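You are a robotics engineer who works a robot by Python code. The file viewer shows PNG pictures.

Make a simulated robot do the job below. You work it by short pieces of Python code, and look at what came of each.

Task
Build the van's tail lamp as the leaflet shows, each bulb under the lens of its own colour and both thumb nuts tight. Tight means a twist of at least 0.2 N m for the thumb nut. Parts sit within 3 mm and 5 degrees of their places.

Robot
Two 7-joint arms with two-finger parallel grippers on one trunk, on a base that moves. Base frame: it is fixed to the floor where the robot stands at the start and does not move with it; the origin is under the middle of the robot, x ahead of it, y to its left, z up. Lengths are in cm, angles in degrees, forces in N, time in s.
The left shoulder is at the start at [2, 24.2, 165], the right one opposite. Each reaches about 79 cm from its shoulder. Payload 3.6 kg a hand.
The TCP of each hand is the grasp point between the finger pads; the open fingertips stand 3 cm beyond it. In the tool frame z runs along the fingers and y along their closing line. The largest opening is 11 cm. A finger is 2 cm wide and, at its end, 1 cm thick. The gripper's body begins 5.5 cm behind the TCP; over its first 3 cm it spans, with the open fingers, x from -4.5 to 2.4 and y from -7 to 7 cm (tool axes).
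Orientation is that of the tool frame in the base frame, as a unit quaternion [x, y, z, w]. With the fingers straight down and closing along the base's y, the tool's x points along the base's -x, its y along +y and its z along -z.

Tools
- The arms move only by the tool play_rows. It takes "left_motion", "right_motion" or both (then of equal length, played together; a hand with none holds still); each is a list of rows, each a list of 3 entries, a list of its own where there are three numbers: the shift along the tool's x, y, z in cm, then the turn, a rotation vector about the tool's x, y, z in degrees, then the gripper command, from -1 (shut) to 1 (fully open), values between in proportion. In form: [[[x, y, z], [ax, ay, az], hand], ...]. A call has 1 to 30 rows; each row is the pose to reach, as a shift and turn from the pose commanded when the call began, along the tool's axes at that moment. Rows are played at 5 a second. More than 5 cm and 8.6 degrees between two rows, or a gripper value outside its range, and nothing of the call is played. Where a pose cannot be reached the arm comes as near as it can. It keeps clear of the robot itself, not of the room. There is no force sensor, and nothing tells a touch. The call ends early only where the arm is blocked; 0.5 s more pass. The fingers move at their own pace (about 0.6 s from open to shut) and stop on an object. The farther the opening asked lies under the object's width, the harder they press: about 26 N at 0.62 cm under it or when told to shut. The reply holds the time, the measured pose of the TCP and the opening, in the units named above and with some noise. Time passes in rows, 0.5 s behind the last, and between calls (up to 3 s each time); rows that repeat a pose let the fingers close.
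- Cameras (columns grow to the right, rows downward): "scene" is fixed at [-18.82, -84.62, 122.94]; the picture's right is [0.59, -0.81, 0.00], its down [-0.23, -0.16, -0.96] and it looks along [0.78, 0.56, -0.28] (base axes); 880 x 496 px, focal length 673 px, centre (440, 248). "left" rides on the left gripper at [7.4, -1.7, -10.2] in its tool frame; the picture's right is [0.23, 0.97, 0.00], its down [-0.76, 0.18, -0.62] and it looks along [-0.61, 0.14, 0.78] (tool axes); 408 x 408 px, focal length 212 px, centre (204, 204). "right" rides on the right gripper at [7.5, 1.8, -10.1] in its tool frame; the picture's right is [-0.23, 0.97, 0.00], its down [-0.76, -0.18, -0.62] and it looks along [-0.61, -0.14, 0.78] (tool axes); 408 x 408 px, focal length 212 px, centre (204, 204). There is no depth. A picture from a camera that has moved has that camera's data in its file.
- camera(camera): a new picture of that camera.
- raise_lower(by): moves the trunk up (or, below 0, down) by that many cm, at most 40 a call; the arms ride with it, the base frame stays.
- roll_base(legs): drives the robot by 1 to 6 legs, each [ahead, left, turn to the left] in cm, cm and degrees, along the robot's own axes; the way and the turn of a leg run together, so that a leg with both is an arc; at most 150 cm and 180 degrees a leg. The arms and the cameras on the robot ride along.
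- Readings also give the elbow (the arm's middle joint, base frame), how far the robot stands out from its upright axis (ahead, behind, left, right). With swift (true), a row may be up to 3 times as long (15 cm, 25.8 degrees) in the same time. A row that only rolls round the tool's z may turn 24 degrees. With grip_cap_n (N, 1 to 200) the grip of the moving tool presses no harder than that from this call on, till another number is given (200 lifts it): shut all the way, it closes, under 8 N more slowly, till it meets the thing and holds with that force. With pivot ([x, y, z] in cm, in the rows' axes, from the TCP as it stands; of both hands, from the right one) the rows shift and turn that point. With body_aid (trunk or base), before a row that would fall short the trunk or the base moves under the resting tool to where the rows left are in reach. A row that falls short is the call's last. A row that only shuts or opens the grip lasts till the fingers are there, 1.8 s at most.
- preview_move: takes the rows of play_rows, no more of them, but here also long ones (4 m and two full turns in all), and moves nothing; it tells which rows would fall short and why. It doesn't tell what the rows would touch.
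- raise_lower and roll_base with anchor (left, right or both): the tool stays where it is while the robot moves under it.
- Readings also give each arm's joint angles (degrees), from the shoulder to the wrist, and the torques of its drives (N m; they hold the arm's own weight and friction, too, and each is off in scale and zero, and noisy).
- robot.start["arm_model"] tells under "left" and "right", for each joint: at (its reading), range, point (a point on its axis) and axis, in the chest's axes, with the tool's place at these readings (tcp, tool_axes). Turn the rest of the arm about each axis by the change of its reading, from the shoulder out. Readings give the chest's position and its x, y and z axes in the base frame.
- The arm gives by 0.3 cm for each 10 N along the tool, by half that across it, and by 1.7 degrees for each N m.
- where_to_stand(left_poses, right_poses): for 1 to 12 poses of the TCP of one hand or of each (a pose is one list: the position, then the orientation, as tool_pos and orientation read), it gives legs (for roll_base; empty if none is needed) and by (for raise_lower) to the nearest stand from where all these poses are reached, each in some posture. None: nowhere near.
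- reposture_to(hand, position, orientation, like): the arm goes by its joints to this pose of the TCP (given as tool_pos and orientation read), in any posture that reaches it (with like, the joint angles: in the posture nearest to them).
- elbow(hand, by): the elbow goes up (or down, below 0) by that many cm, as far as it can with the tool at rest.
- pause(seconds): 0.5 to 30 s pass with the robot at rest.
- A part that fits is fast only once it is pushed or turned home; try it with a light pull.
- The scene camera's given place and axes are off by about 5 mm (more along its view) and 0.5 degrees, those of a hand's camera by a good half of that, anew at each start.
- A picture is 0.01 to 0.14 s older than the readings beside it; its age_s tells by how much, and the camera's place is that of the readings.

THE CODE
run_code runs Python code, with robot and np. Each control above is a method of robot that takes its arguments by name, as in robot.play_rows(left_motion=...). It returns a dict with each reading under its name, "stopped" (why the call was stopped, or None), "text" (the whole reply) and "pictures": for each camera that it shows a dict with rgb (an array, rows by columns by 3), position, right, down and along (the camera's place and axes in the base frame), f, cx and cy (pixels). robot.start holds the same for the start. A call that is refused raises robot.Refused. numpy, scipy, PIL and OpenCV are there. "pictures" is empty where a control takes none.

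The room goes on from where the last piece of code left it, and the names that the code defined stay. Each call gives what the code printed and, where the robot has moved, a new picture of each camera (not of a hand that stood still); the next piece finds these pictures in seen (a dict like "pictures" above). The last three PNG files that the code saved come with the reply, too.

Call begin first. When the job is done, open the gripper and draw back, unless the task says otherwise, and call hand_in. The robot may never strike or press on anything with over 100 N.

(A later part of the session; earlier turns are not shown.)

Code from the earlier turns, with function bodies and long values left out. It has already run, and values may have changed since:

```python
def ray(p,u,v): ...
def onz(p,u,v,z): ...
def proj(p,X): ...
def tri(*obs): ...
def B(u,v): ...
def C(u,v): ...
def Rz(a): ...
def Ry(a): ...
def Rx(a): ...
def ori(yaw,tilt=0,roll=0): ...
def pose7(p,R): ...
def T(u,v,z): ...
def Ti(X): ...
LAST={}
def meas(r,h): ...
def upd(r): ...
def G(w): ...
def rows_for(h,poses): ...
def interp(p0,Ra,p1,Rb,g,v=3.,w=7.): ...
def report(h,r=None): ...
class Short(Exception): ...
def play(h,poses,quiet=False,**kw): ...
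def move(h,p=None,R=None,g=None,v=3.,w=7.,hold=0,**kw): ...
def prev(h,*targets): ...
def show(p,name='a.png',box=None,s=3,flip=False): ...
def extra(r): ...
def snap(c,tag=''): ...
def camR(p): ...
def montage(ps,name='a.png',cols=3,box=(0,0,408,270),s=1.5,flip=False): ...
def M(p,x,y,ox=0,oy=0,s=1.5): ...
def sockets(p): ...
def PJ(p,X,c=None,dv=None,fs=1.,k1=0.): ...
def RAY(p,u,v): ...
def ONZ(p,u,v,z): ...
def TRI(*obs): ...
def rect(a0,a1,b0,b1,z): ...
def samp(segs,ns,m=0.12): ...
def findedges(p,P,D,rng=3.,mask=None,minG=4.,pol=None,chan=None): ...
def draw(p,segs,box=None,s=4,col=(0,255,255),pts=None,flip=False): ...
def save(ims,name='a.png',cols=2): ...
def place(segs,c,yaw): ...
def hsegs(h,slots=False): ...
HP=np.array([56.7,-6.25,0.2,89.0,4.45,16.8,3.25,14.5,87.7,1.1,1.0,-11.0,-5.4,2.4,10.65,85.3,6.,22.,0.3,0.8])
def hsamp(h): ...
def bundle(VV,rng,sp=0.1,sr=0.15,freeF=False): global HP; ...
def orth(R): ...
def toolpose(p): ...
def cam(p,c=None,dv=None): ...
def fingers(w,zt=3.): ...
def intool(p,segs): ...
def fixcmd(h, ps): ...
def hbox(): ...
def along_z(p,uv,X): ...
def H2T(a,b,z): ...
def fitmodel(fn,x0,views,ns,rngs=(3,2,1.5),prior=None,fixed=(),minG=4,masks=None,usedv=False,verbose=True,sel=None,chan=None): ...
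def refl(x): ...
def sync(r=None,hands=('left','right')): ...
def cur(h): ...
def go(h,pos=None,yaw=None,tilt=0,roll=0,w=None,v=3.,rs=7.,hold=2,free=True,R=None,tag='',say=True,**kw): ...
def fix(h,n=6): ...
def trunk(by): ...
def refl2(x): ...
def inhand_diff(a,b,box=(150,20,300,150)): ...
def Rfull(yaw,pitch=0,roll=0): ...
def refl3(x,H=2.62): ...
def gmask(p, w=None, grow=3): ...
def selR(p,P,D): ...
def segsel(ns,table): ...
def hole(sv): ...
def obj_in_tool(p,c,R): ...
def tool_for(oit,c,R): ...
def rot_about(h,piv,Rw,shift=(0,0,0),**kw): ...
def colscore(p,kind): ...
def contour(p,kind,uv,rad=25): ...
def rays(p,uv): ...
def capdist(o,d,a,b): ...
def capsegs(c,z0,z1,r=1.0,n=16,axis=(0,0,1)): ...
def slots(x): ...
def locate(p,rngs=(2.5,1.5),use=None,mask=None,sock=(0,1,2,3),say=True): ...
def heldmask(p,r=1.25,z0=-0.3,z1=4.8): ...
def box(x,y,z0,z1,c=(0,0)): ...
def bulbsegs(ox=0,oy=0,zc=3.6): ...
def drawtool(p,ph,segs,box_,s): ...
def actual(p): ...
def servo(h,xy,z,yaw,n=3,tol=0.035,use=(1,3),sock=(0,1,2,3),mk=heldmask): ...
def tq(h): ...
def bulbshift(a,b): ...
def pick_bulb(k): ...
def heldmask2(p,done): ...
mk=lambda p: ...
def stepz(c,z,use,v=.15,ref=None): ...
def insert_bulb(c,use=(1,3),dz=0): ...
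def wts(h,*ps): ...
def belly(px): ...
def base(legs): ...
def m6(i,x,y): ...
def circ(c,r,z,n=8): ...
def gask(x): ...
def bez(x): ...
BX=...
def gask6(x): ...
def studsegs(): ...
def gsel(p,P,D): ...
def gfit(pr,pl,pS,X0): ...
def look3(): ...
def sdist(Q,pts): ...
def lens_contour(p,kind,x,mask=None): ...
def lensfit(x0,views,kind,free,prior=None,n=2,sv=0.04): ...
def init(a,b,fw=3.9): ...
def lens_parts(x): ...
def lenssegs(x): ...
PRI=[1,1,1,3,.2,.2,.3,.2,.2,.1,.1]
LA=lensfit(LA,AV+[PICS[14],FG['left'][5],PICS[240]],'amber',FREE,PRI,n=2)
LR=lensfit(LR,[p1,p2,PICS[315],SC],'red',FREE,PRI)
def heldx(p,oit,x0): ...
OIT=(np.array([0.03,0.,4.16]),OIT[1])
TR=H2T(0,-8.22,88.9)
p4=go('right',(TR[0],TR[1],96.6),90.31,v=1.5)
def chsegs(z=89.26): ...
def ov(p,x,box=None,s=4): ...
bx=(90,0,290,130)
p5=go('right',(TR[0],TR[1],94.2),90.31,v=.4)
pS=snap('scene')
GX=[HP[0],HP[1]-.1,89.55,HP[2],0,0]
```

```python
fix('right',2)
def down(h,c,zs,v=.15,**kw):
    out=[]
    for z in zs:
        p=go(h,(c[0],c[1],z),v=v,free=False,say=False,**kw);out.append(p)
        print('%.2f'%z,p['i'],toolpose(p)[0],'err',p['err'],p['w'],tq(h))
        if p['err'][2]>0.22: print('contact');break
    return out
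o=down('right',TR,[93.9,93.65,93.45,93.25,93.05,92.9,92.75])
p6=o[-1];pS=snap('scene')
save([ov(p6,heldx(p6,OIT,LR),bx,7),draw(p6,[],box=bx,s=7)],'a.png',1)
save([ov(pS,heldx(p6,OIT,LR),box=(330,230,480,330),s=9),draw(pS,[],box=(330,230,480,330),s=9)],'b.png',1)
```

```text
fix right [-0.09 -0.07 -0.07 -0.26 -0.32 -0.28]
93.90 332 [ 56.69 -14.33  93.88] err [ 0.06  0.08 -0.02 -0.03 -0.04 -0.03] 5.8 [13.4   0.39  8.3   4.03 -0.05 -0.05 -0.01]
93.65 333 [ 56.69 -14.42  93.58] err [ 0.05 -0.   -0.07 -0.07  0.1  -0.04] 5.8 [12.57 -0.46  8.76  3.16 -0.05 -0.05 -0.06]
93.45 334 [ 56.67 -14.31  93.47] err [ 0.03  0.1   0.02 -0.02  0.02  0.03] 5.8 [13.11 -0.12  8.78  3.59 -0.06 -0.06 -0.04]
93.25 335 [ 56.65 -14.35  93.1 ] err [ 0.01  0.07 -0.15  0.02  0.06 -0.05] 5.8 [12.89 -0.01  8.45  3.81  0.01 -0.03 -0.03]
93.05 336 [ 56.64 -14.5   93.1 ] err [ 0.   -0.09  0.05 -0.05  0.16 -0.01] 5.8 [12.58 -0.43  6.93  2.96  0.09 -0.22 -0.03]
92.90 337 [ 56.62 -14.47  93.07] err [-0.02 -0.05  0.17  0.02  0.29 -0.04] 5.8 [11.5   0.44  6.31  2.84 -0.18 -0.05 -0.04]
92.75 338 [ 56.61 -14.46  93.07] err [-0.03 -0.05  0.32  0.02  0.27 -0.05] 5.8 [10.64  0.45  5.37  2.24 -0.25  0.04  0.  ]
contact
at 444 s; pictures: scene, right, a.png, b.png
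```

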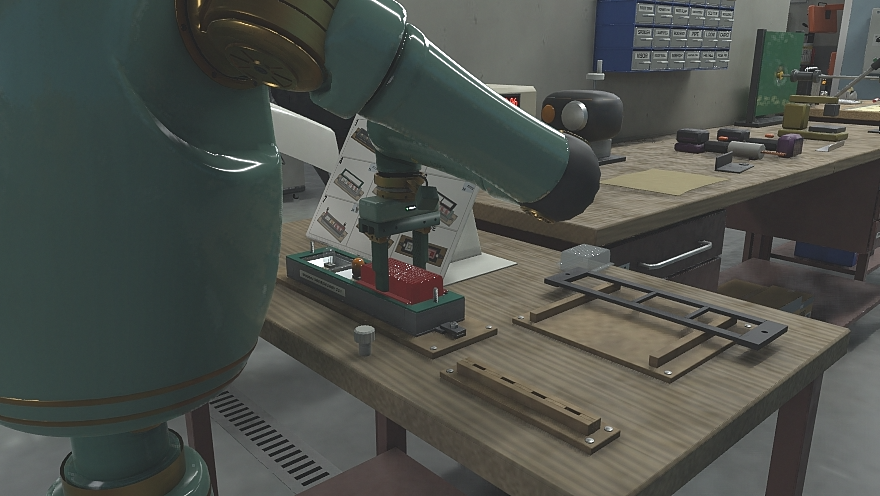

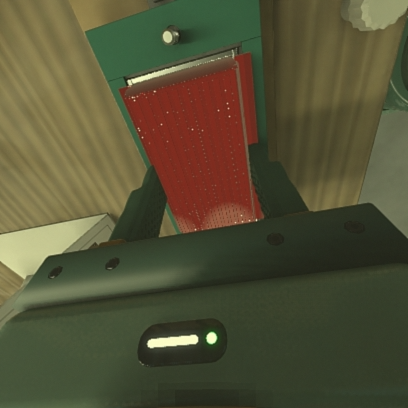

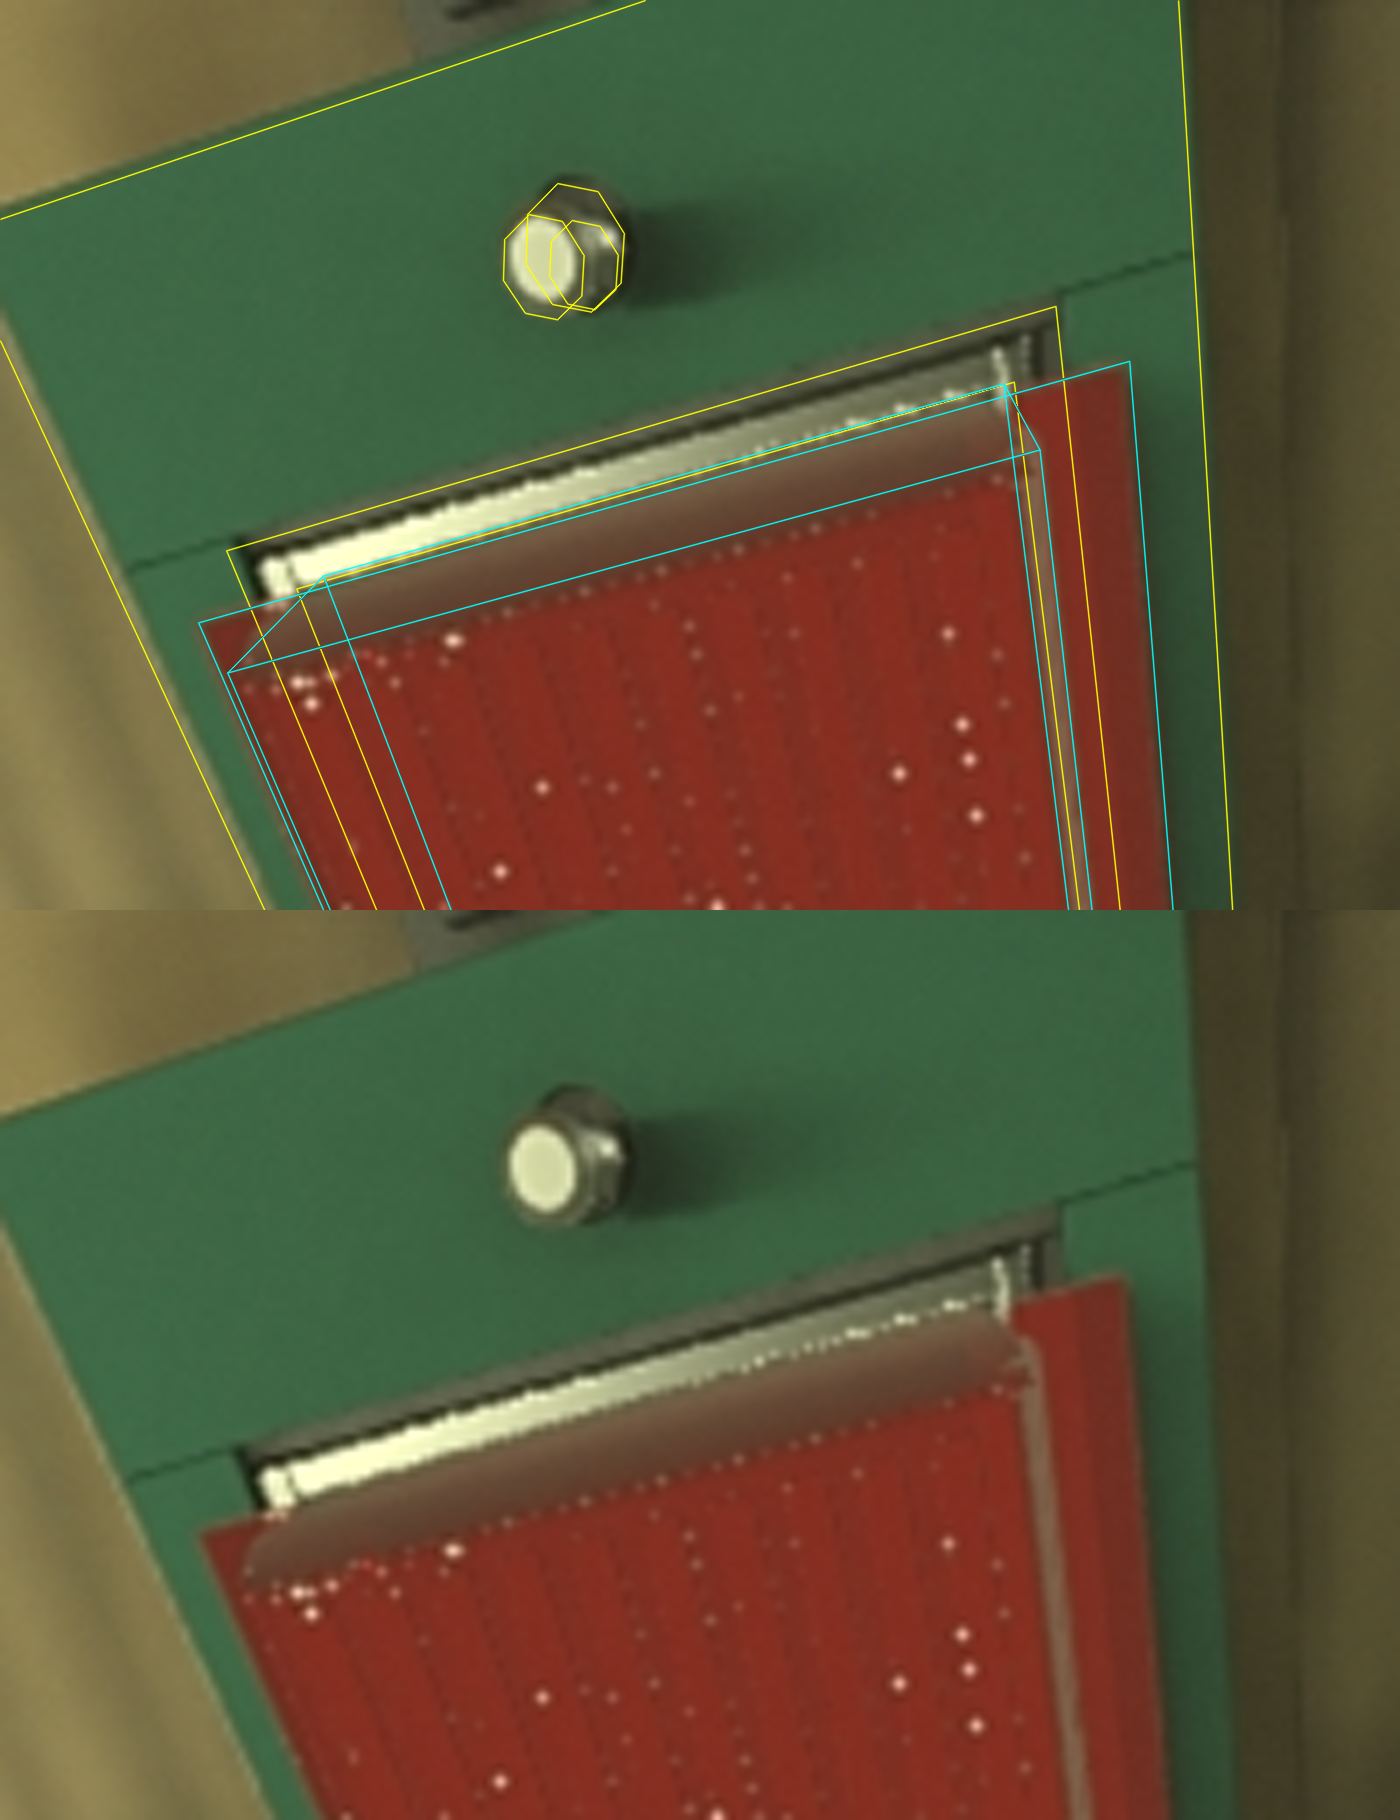

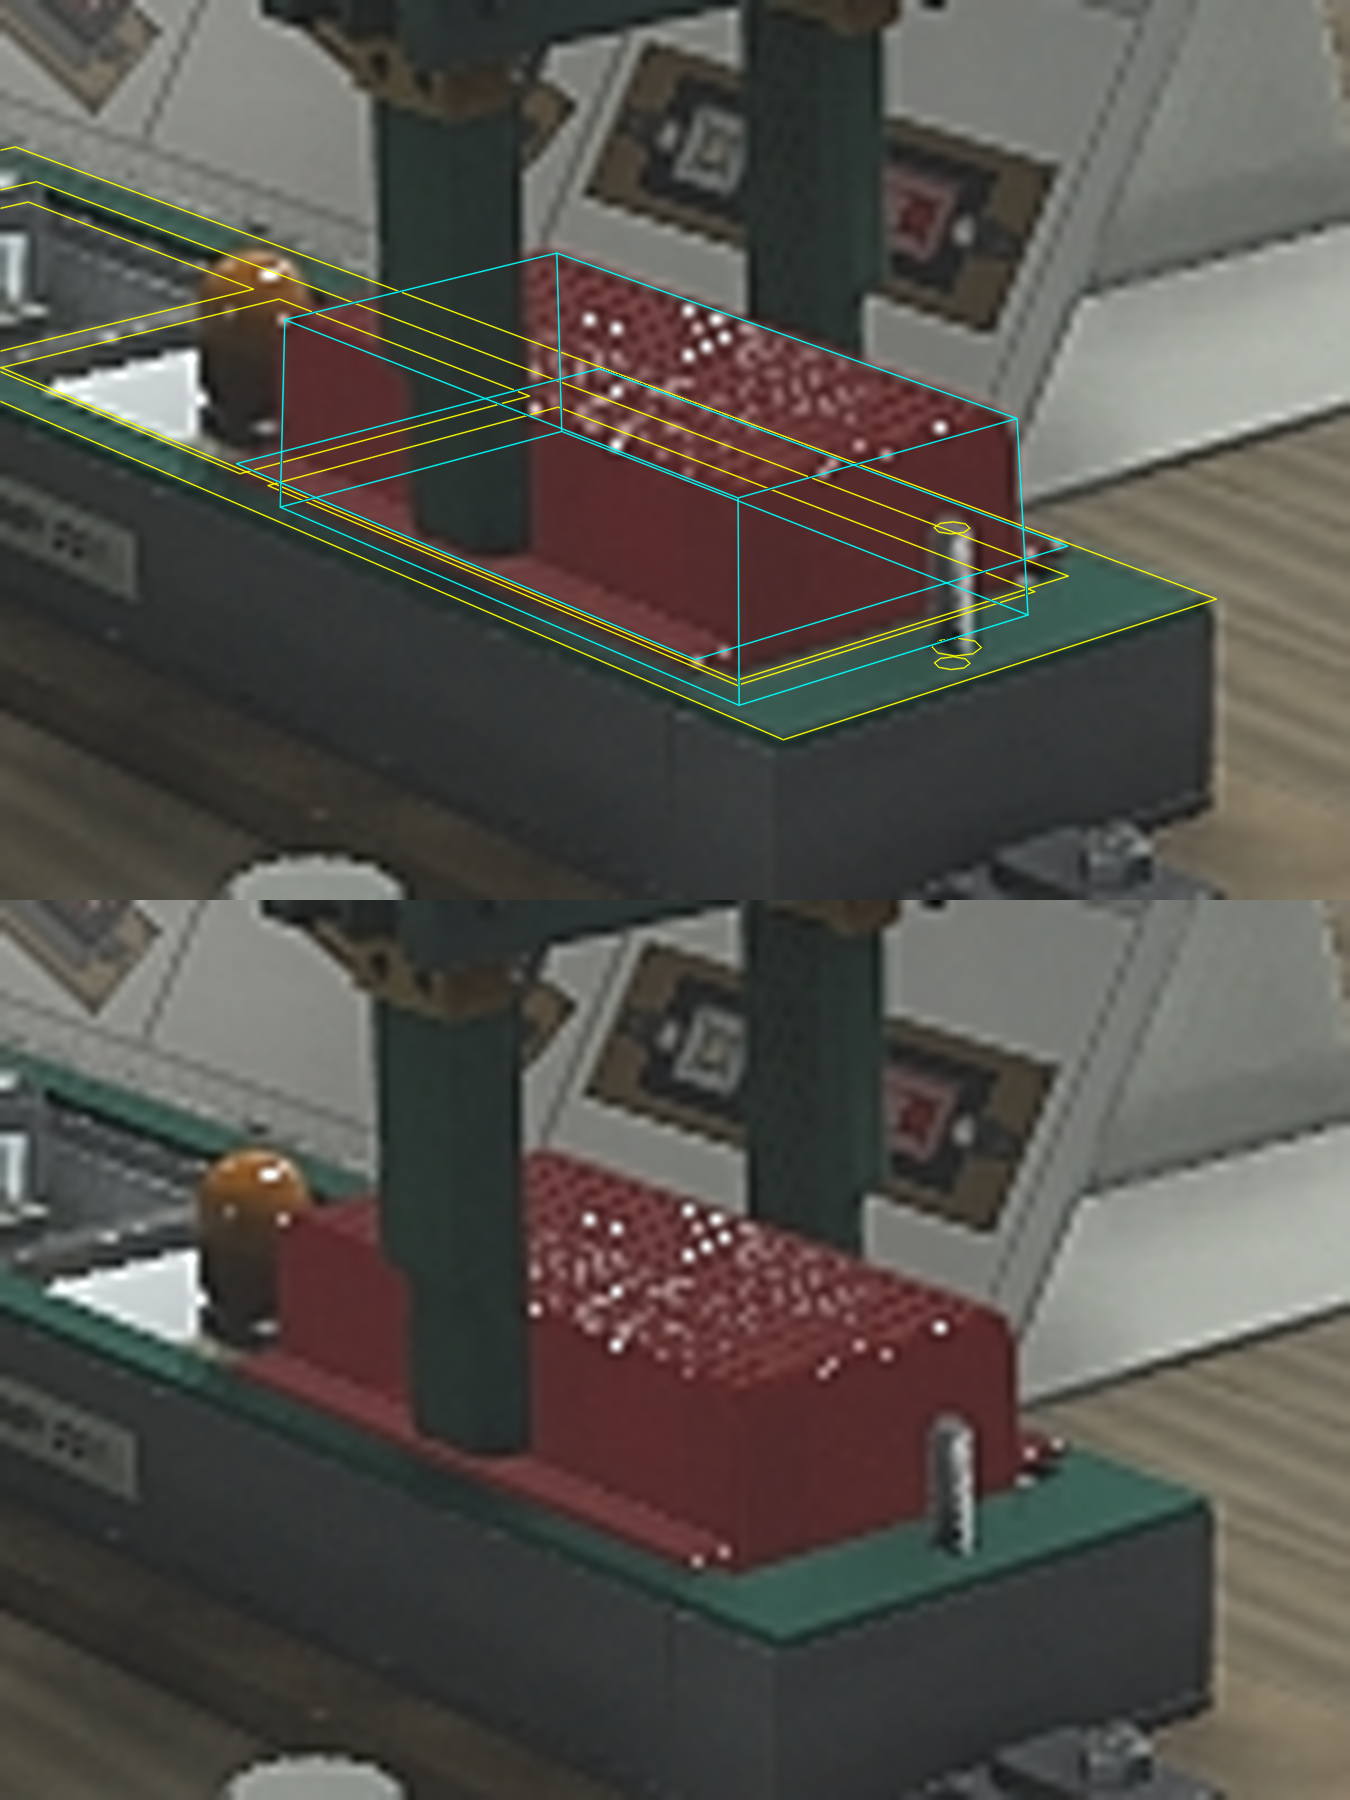

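```python
go('right',(TR[0],TR[1],93.0),v=.2,free=False)
go('right',w=7.4,hold=2,free=False)
p=go('right',(TR[0],TR[1],97),v=1);pr1=p
p=go('right',(TR[0],TR[1],101),v=2);pr2=p
p=go('right',(58,-36,103),v=3)
pS=snap('scene')
LRp=LR.copy();LRp[:4]=[TR[0],TR[1],88.9,.31]
x=lensfit(LRp,[pr1,pr2,pS],'red',[0,1,2,3],PRI)
p1=go('left',(LA[0],LA[1],97),-90+LA[3],0,w=8.0)
p2=go('left',(LA[0],LA[1],93),-90+LA[3],0,w=8.0)
print(Ti(LAST['left_elbow']))
save([draw(p1,lenssegs(LA),s=3),draw(p2,lenssegs(LA),s=3)],'a.png',1)
save([draw(pr2,lenssegs(LRp),s=3),draw(pS,lenssegs(LRp),box=(330,230,480,330),s=8)],'b.png',1)
```

```text
right 340 at [ 56.61 -14.46  93.07] err [-0.03 -0.05  0.07  0.02  0.26 -0.05] w 5.8 q [60.2, 31.2, -75.1, 113.0, 101.8, -120.0, 41.9]
right 341 at [ 56.66 -14.44  92.96] err [ 0.03 -0.02 -0.04 -0.04  0.25  0.  ] w 7.39 q [60.1, 31.2, -75.1, 112.8, 101.6, -119.9, 41.8]
right 342 at [ 56.66 -14.47  97.01] err [ 0.02 -0.06  0.01 -0.01  0.17 -0.05] w 7.39 q [66.8, 32.1, -76.0, 116.0, 109.8, -122.4, 46.6]
right 343 at [ 56.6  -14.39 100.91] err [-0.04  0.03 -0.09  0.    0.29 -0.01] w 7.39 q [73.2, 32.2, -75.8, 117.9, 118.2, -125.1, 50.9]
right 344 at [ 58.14 -35.99 102.92] err [ 0.14  0.01 -0.08  0.13  0.15  0.06] w 7.39 q [61.0, 74.8, -60.3, 131.7, 118.6, -113.8, 16.8]
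lens [ 56.66 -14.29  88.72   0.08   2.94   5.99   3.36   0.13   3.78   0.63   0.95] n 719 med 0.51
left 346 at [53.06 25.28 96.95] err [ 0.03  0.06 -0.05 -0.26  0.01  0.03] w 7.98 q [55.8, 51.5, -55.6, 105.3, 108.9, -120.2, -18.1]
left 347 at [53.09 25.3  92.96] err [ 0.05  0.08 -0.04 -0.19 -0.04  0.1 ] w 7.98 q [49.5, 49.3, -53.5, 102.2, 101.1, -115.8, -23.0]
[ 26.1   36.51 110.95]
at 455 s; pictures: scene, right, left, a.png, b.png
```

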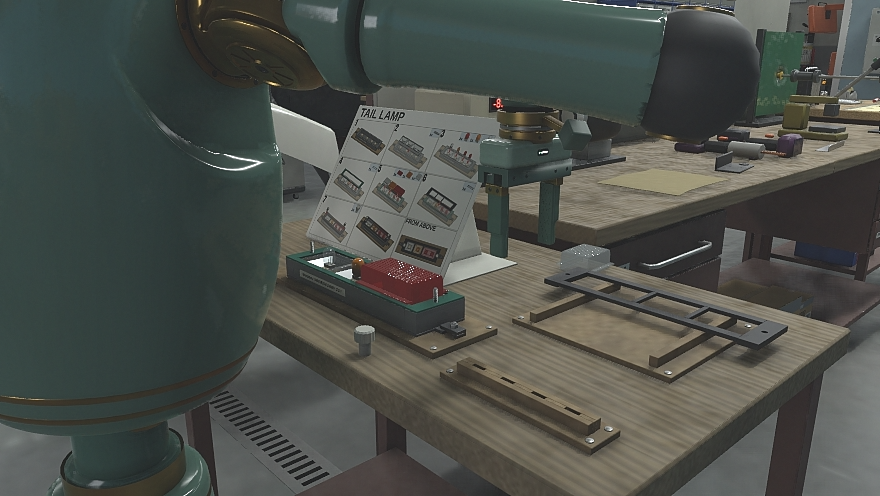

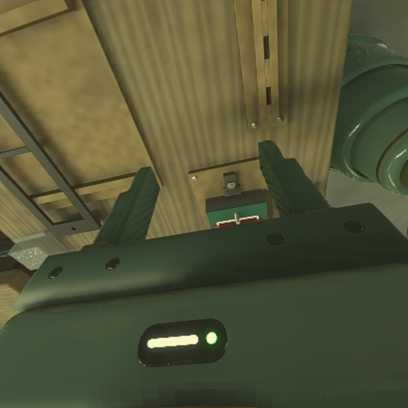

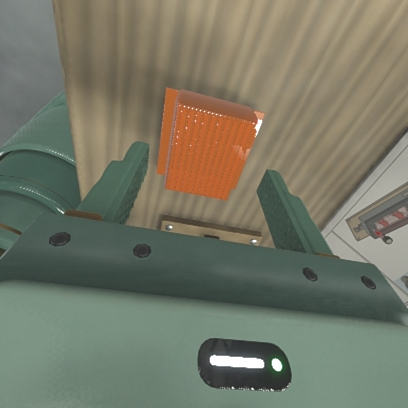

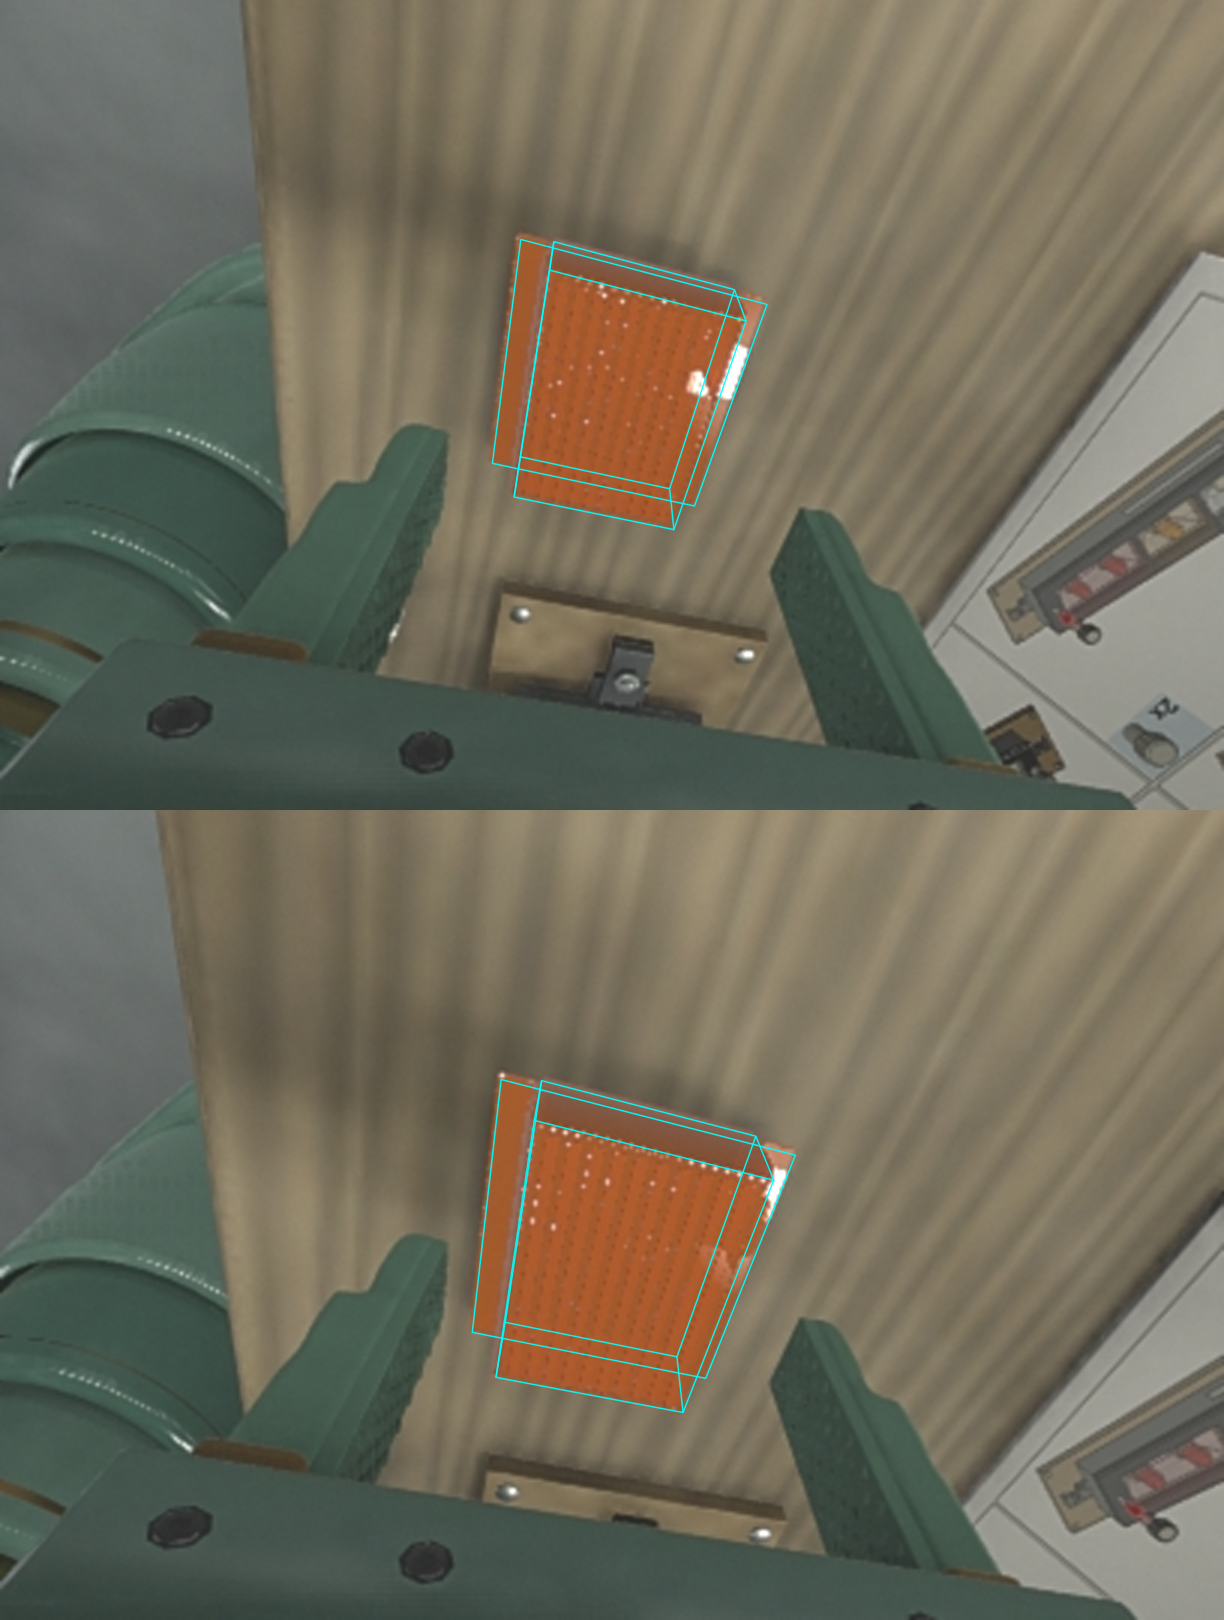

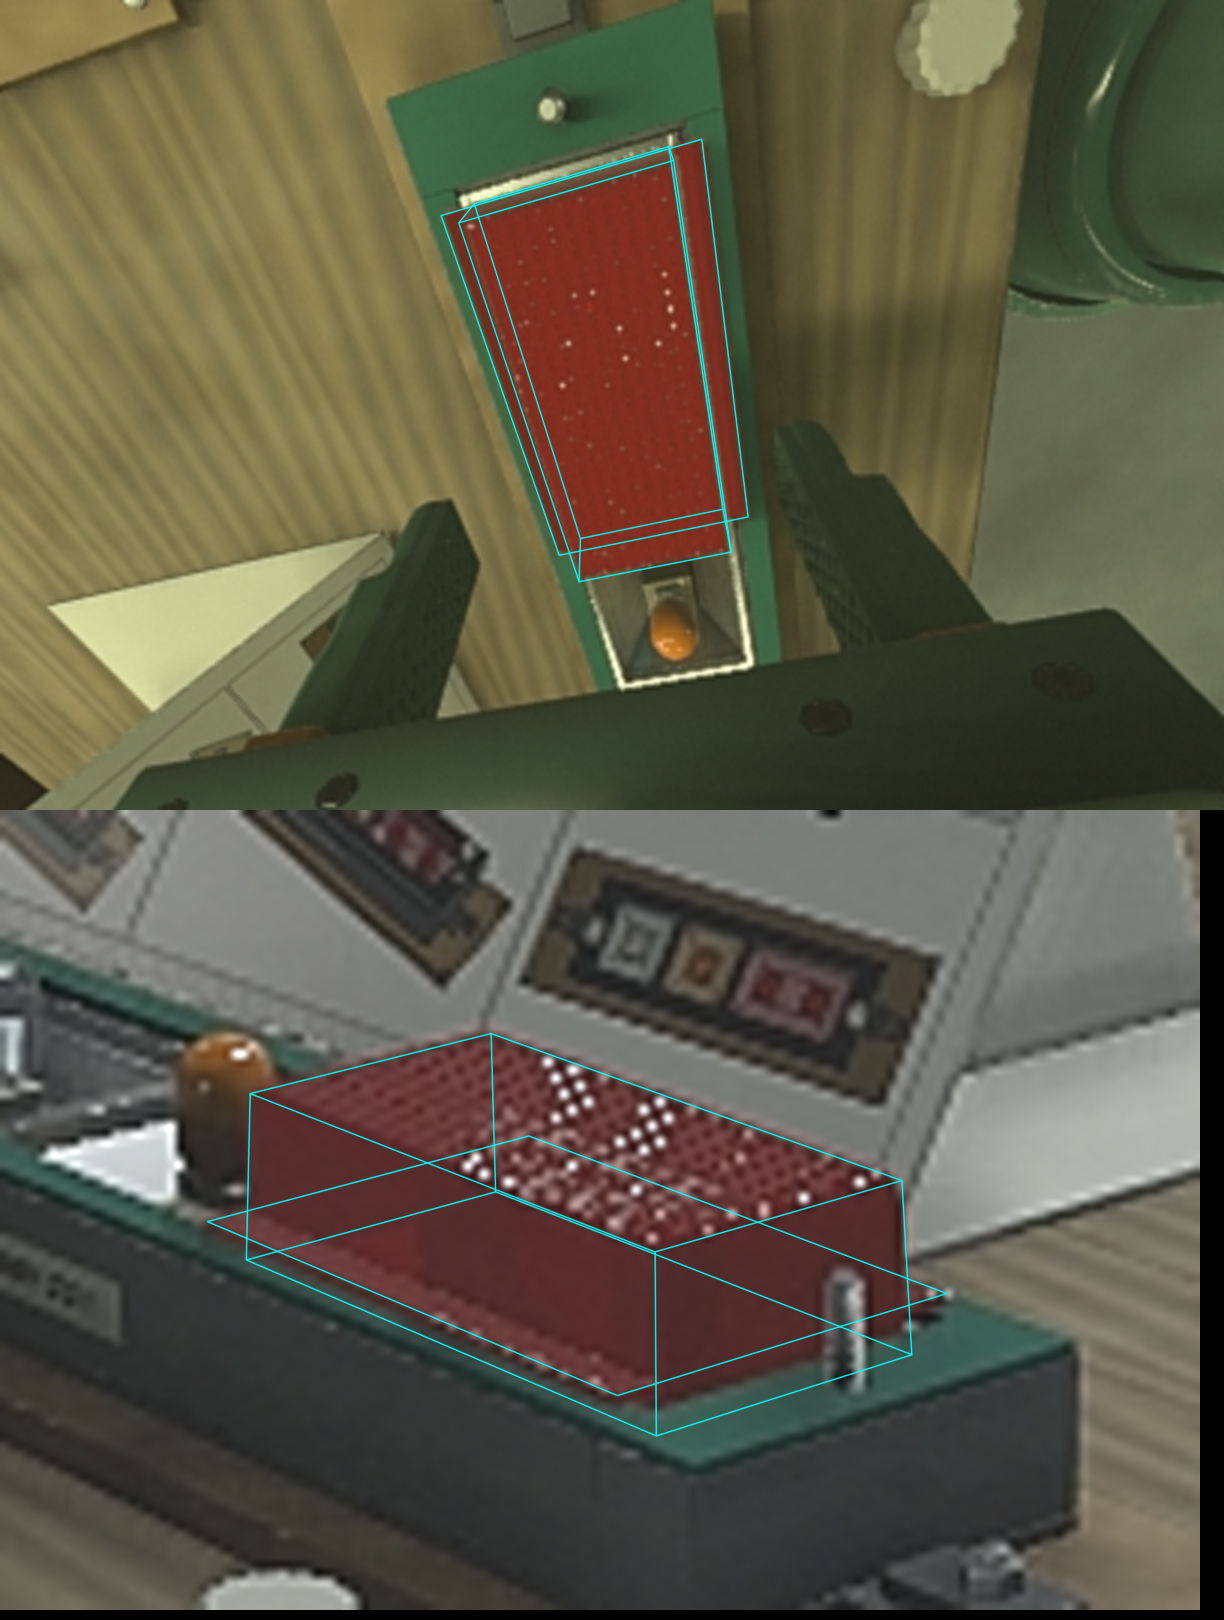

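```python
LA=np.array(LA,float);LA[1]=25.26;LA[4]=2.94;LA[5]=3.6;LA[8]=3.78
fix('left',2)
p=go('left',(LA[0],LA[1],90.2),-90+LA[3],0,w=7.4,v=1.5)
p=go('left',(LA[0],LA[1],89.25),-90+LA[3],0,w=7.4,v=.5)
p=go('left',w=6.3,hold=1)
pg=go('left',w=0,hold=4,free=False,grip_cap_n=16);print(tq('left'))
p=go('left',(LA[0],LA[1],89.9),v=.3,free=False)
pu=go('left',(LA[0],LA[1],93),v=1,free=False)
OIT=obj_in_tool(pg,LA[:3],Rz(LA[3]));print(OIT)
OIT=(np.array([OIT[0][0],0,OIT[0][2]]),OIT[1])
bl_=(120,50,310,230)
save([draw(pg,lenssegs(LA),box=bl_,s=5),draw(pu,lenssegs(heldx(pu,OIT,LA)),box=bl_,s=5),draw(pu,[],box=bl_,s=5)],'a.png',2)
```

```text
fix left [ 0.04  0.07 -0.05 -0.22 -0.01  0.06]
left 348 at [53.06 25.29 90.21] err [0.03 0.03 0.01 0.19 0.32 0.07] w 7.38 q [46.7, 47.7, -53.6, 99.4, 96.4, -112.5, -26.2]
left 349 at [53.14 25.3  89.2 ] err [ 0.1   0.04 -0.05  0.22  0.37  0.01] w 7.38 q [45.9, 47.1, -53.6, 98.3, 94.8, -111.2, -27.4]
left 350 at [53.08 25.34 89.2 ] err [ 0.05  0.08 -0.05  0.43  0.09  0.07] w 6.29 q [45.8, 47.2, -53.6, 98.7, 94.5, -111.1, -27.3]
left 351 at [53.11 25.22 89.26] err [ 0.08 -0.04  0.01  0.45  0.05 -0.05] w 5.79 q [45.8, 47.2, -53.7, 98.7, 94.4, -111.1, -27.2]
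[10.51  3.43  5.56  2.49  0.03 -0.16 -0.02]
left 352 at [53.11 25.24 89.93] err [ 0.08 -0.02  0.03  0.31  0.13  0.08] w 5.79 q [46.4, 47.6, -53.8, 99.5, 95.5, -111.9, -26.4]
left 353 at [53.01 25.19 92.94] err [-0.02 -0.07 -0.06  0.41  0.16  0.03] w 5.79 q [50.1, 49.2, -54.4, 102.4, 101.2, -116.1, -22.2]
(array([ 0.01, -0.08,  4.2 ]), array([[ 0.  ,  1.  ,  0.01],
       [ 1.  , -0.  , -0.  ],
       [-0.  ,  0.01, -1.  ]]))
at 462 s; pictures: scene, left, a.png
```

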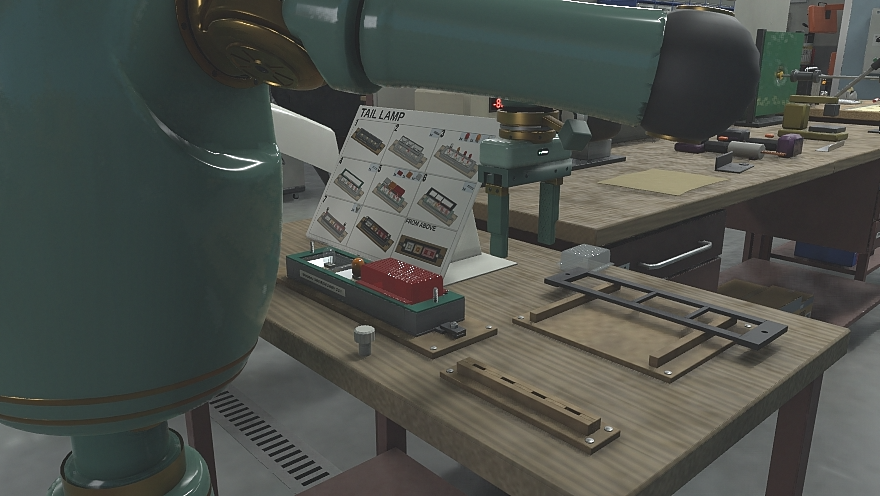

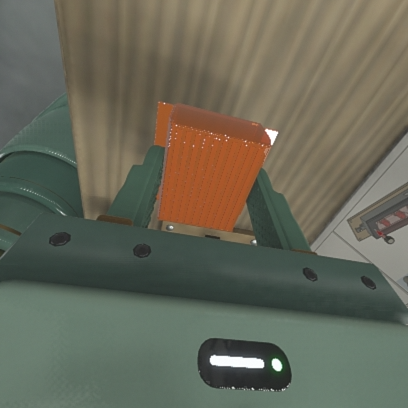

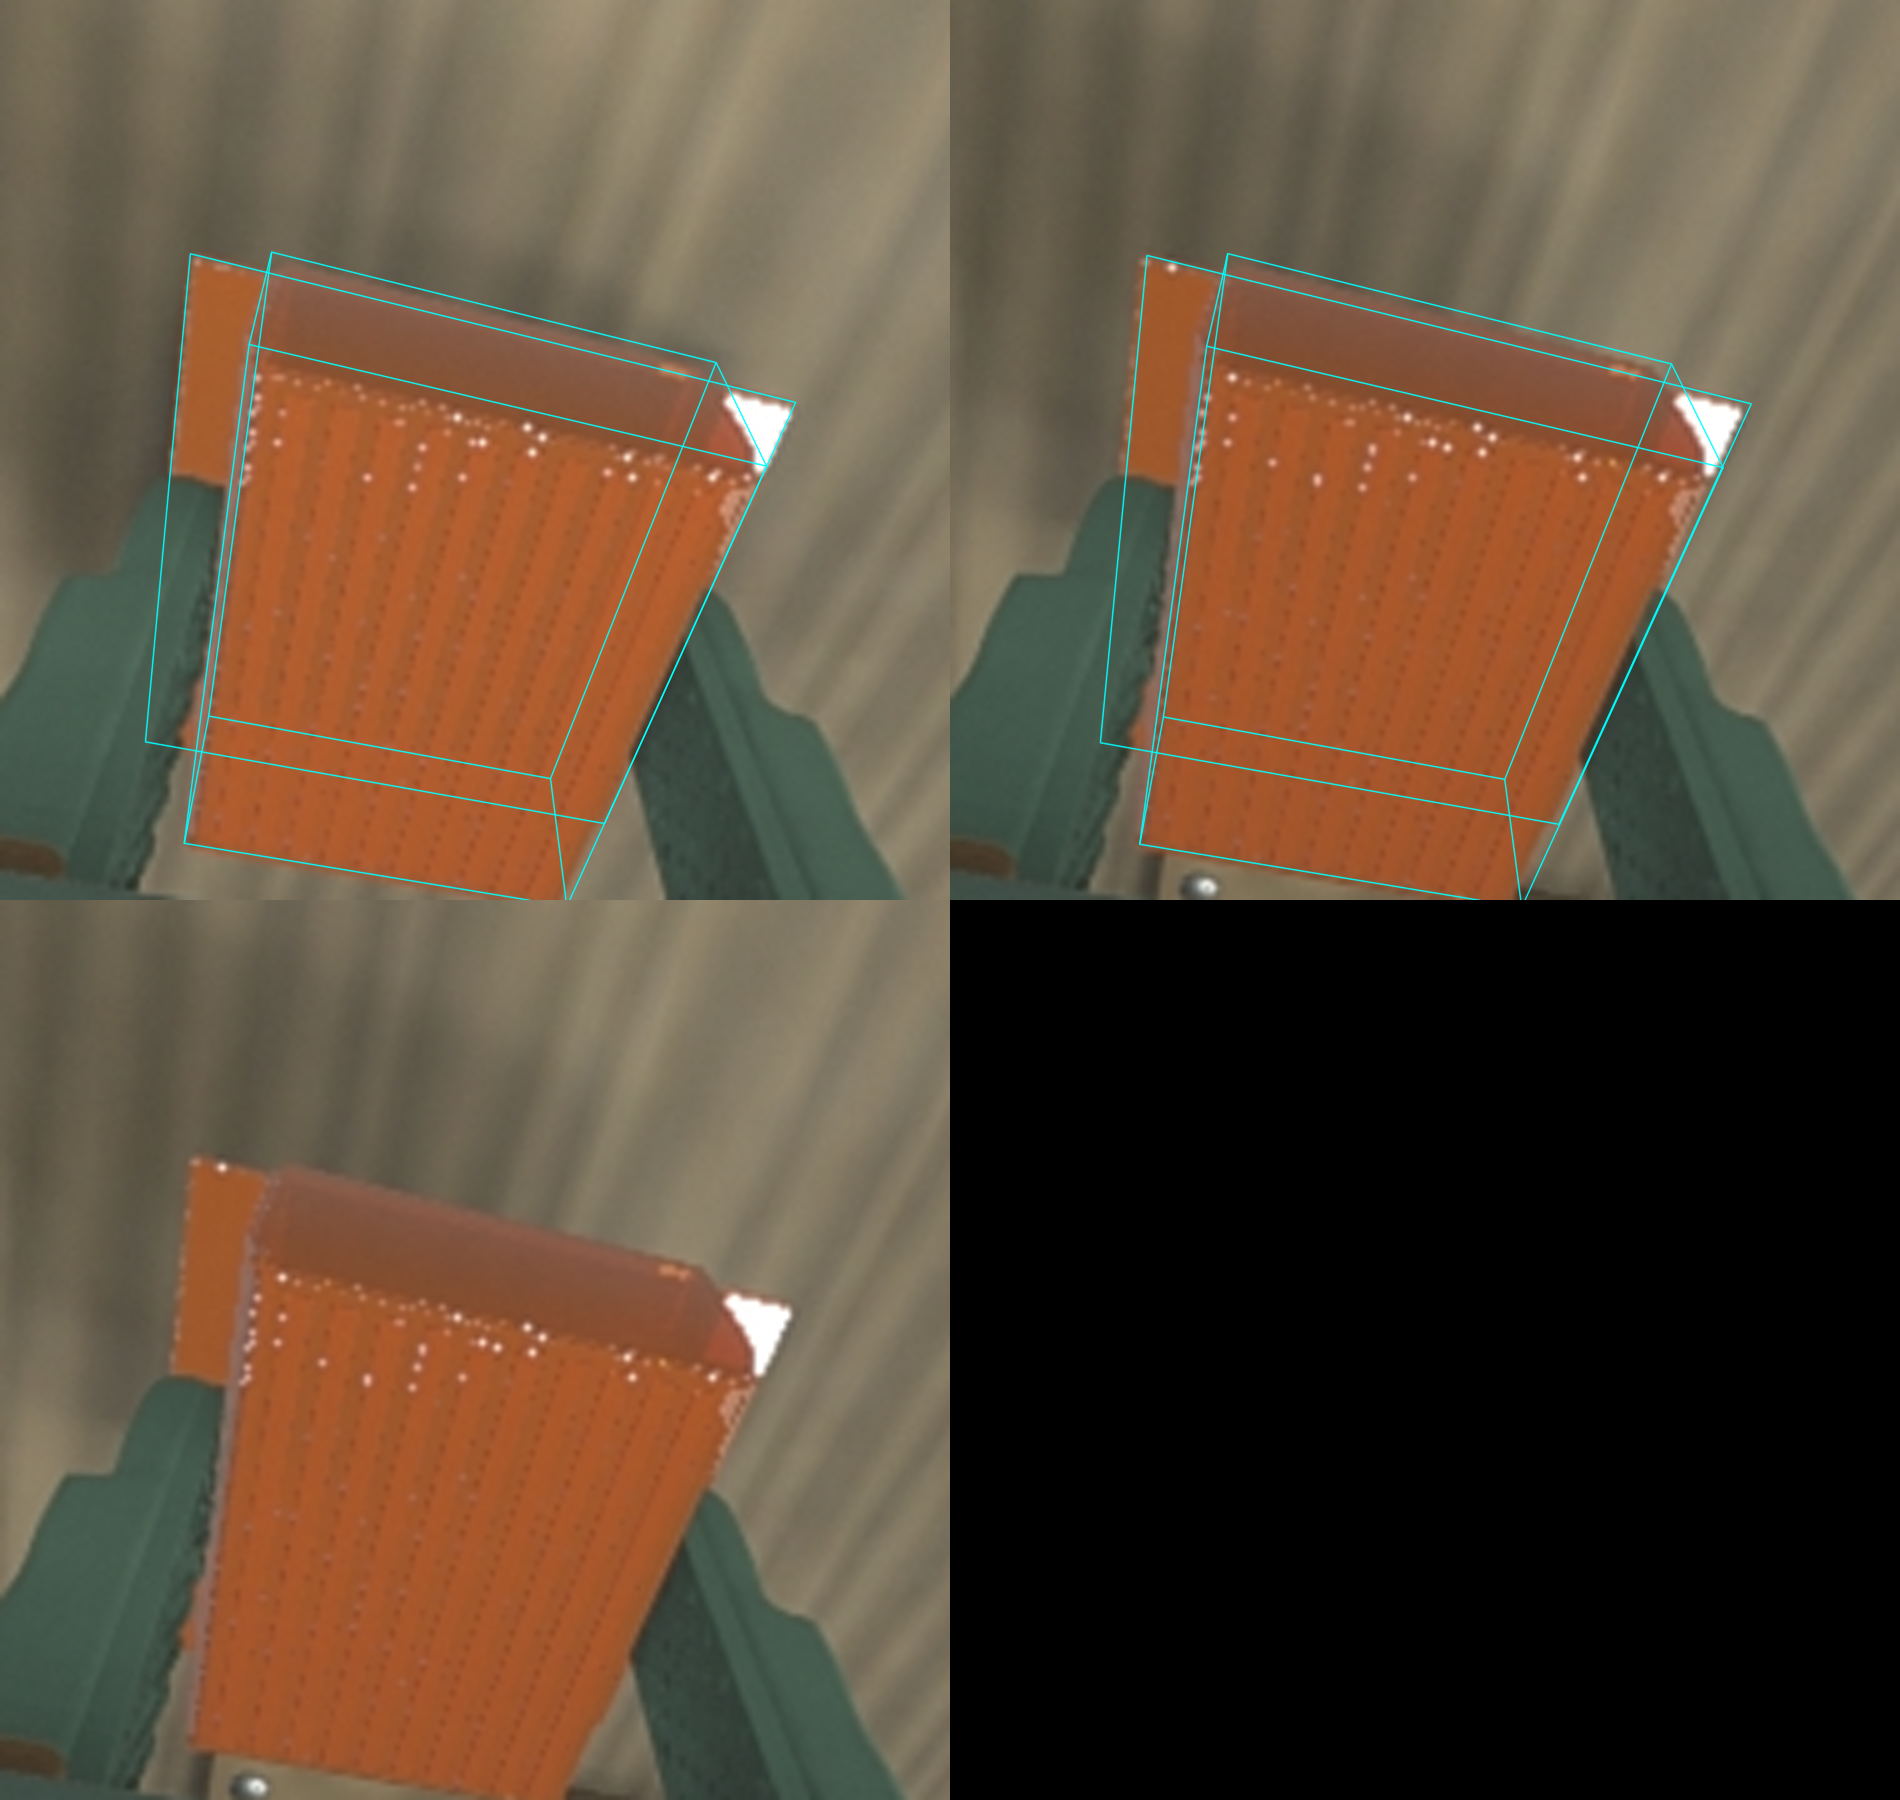

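```python
OIT=(np.array([-0.03,-0.05,4.2]),OIT[1])
TA=H2T(0,2.38,88.91);tp,tR=tool_for(OIT,TA,Rz(.31));print(TA,tp)
go('left',(LA[0],LA[1],99.5),v=2)
p3=go('left',(tp[0],tp[1],99.5),R=tR,v=3)
print(Ti(LAST['left_elbow']))
p4=go('left',(tp[0],tp[1],96.6),R=tR,v=1.5)
pS=snap('scene')
bl_=(100,0,330,190)
save([ov(p4,heldx(p4,OIT,LA),bl_,5),draw(p4,[],box=bl_,s=5)],'a.png',1)
save([ov(pS,heldx(p4,OIT,LA),box=(280,220,480,340),s=8)],'b.png',1)
```

```text
[56.58 -3.82 88.91] [56.63 -3.82 93.11]
left 354 at [53.13 25.25 99.38] err [ 0.09 -0.01 -0.12  0.45  0.14  0.05] w 5.79 q [59.6, 52.2, -56.6, 106.6, 113.8, -124.0, -14.3]
left 355 at [56.51 -3.78 99.25] err [-0.12  0.04 -0.25  0.42  0.04 -0.23] w 5.79 q [72.1, 10.9, -76.7, 97.9, 113.3, -127.4, 22.6]
[ 43.06  21.14 114.14]
left 356 at [56.62 -3.88 96.46] err [-0.02 -0.06 -0.14  0.4  -0.01 -0.15] w 5.79 q [67.0, 10.3, -75.7, 96.2, 107.5, -126.8, 19.7]
at 467 s; pictures: scene, left, a.png, b.png
```

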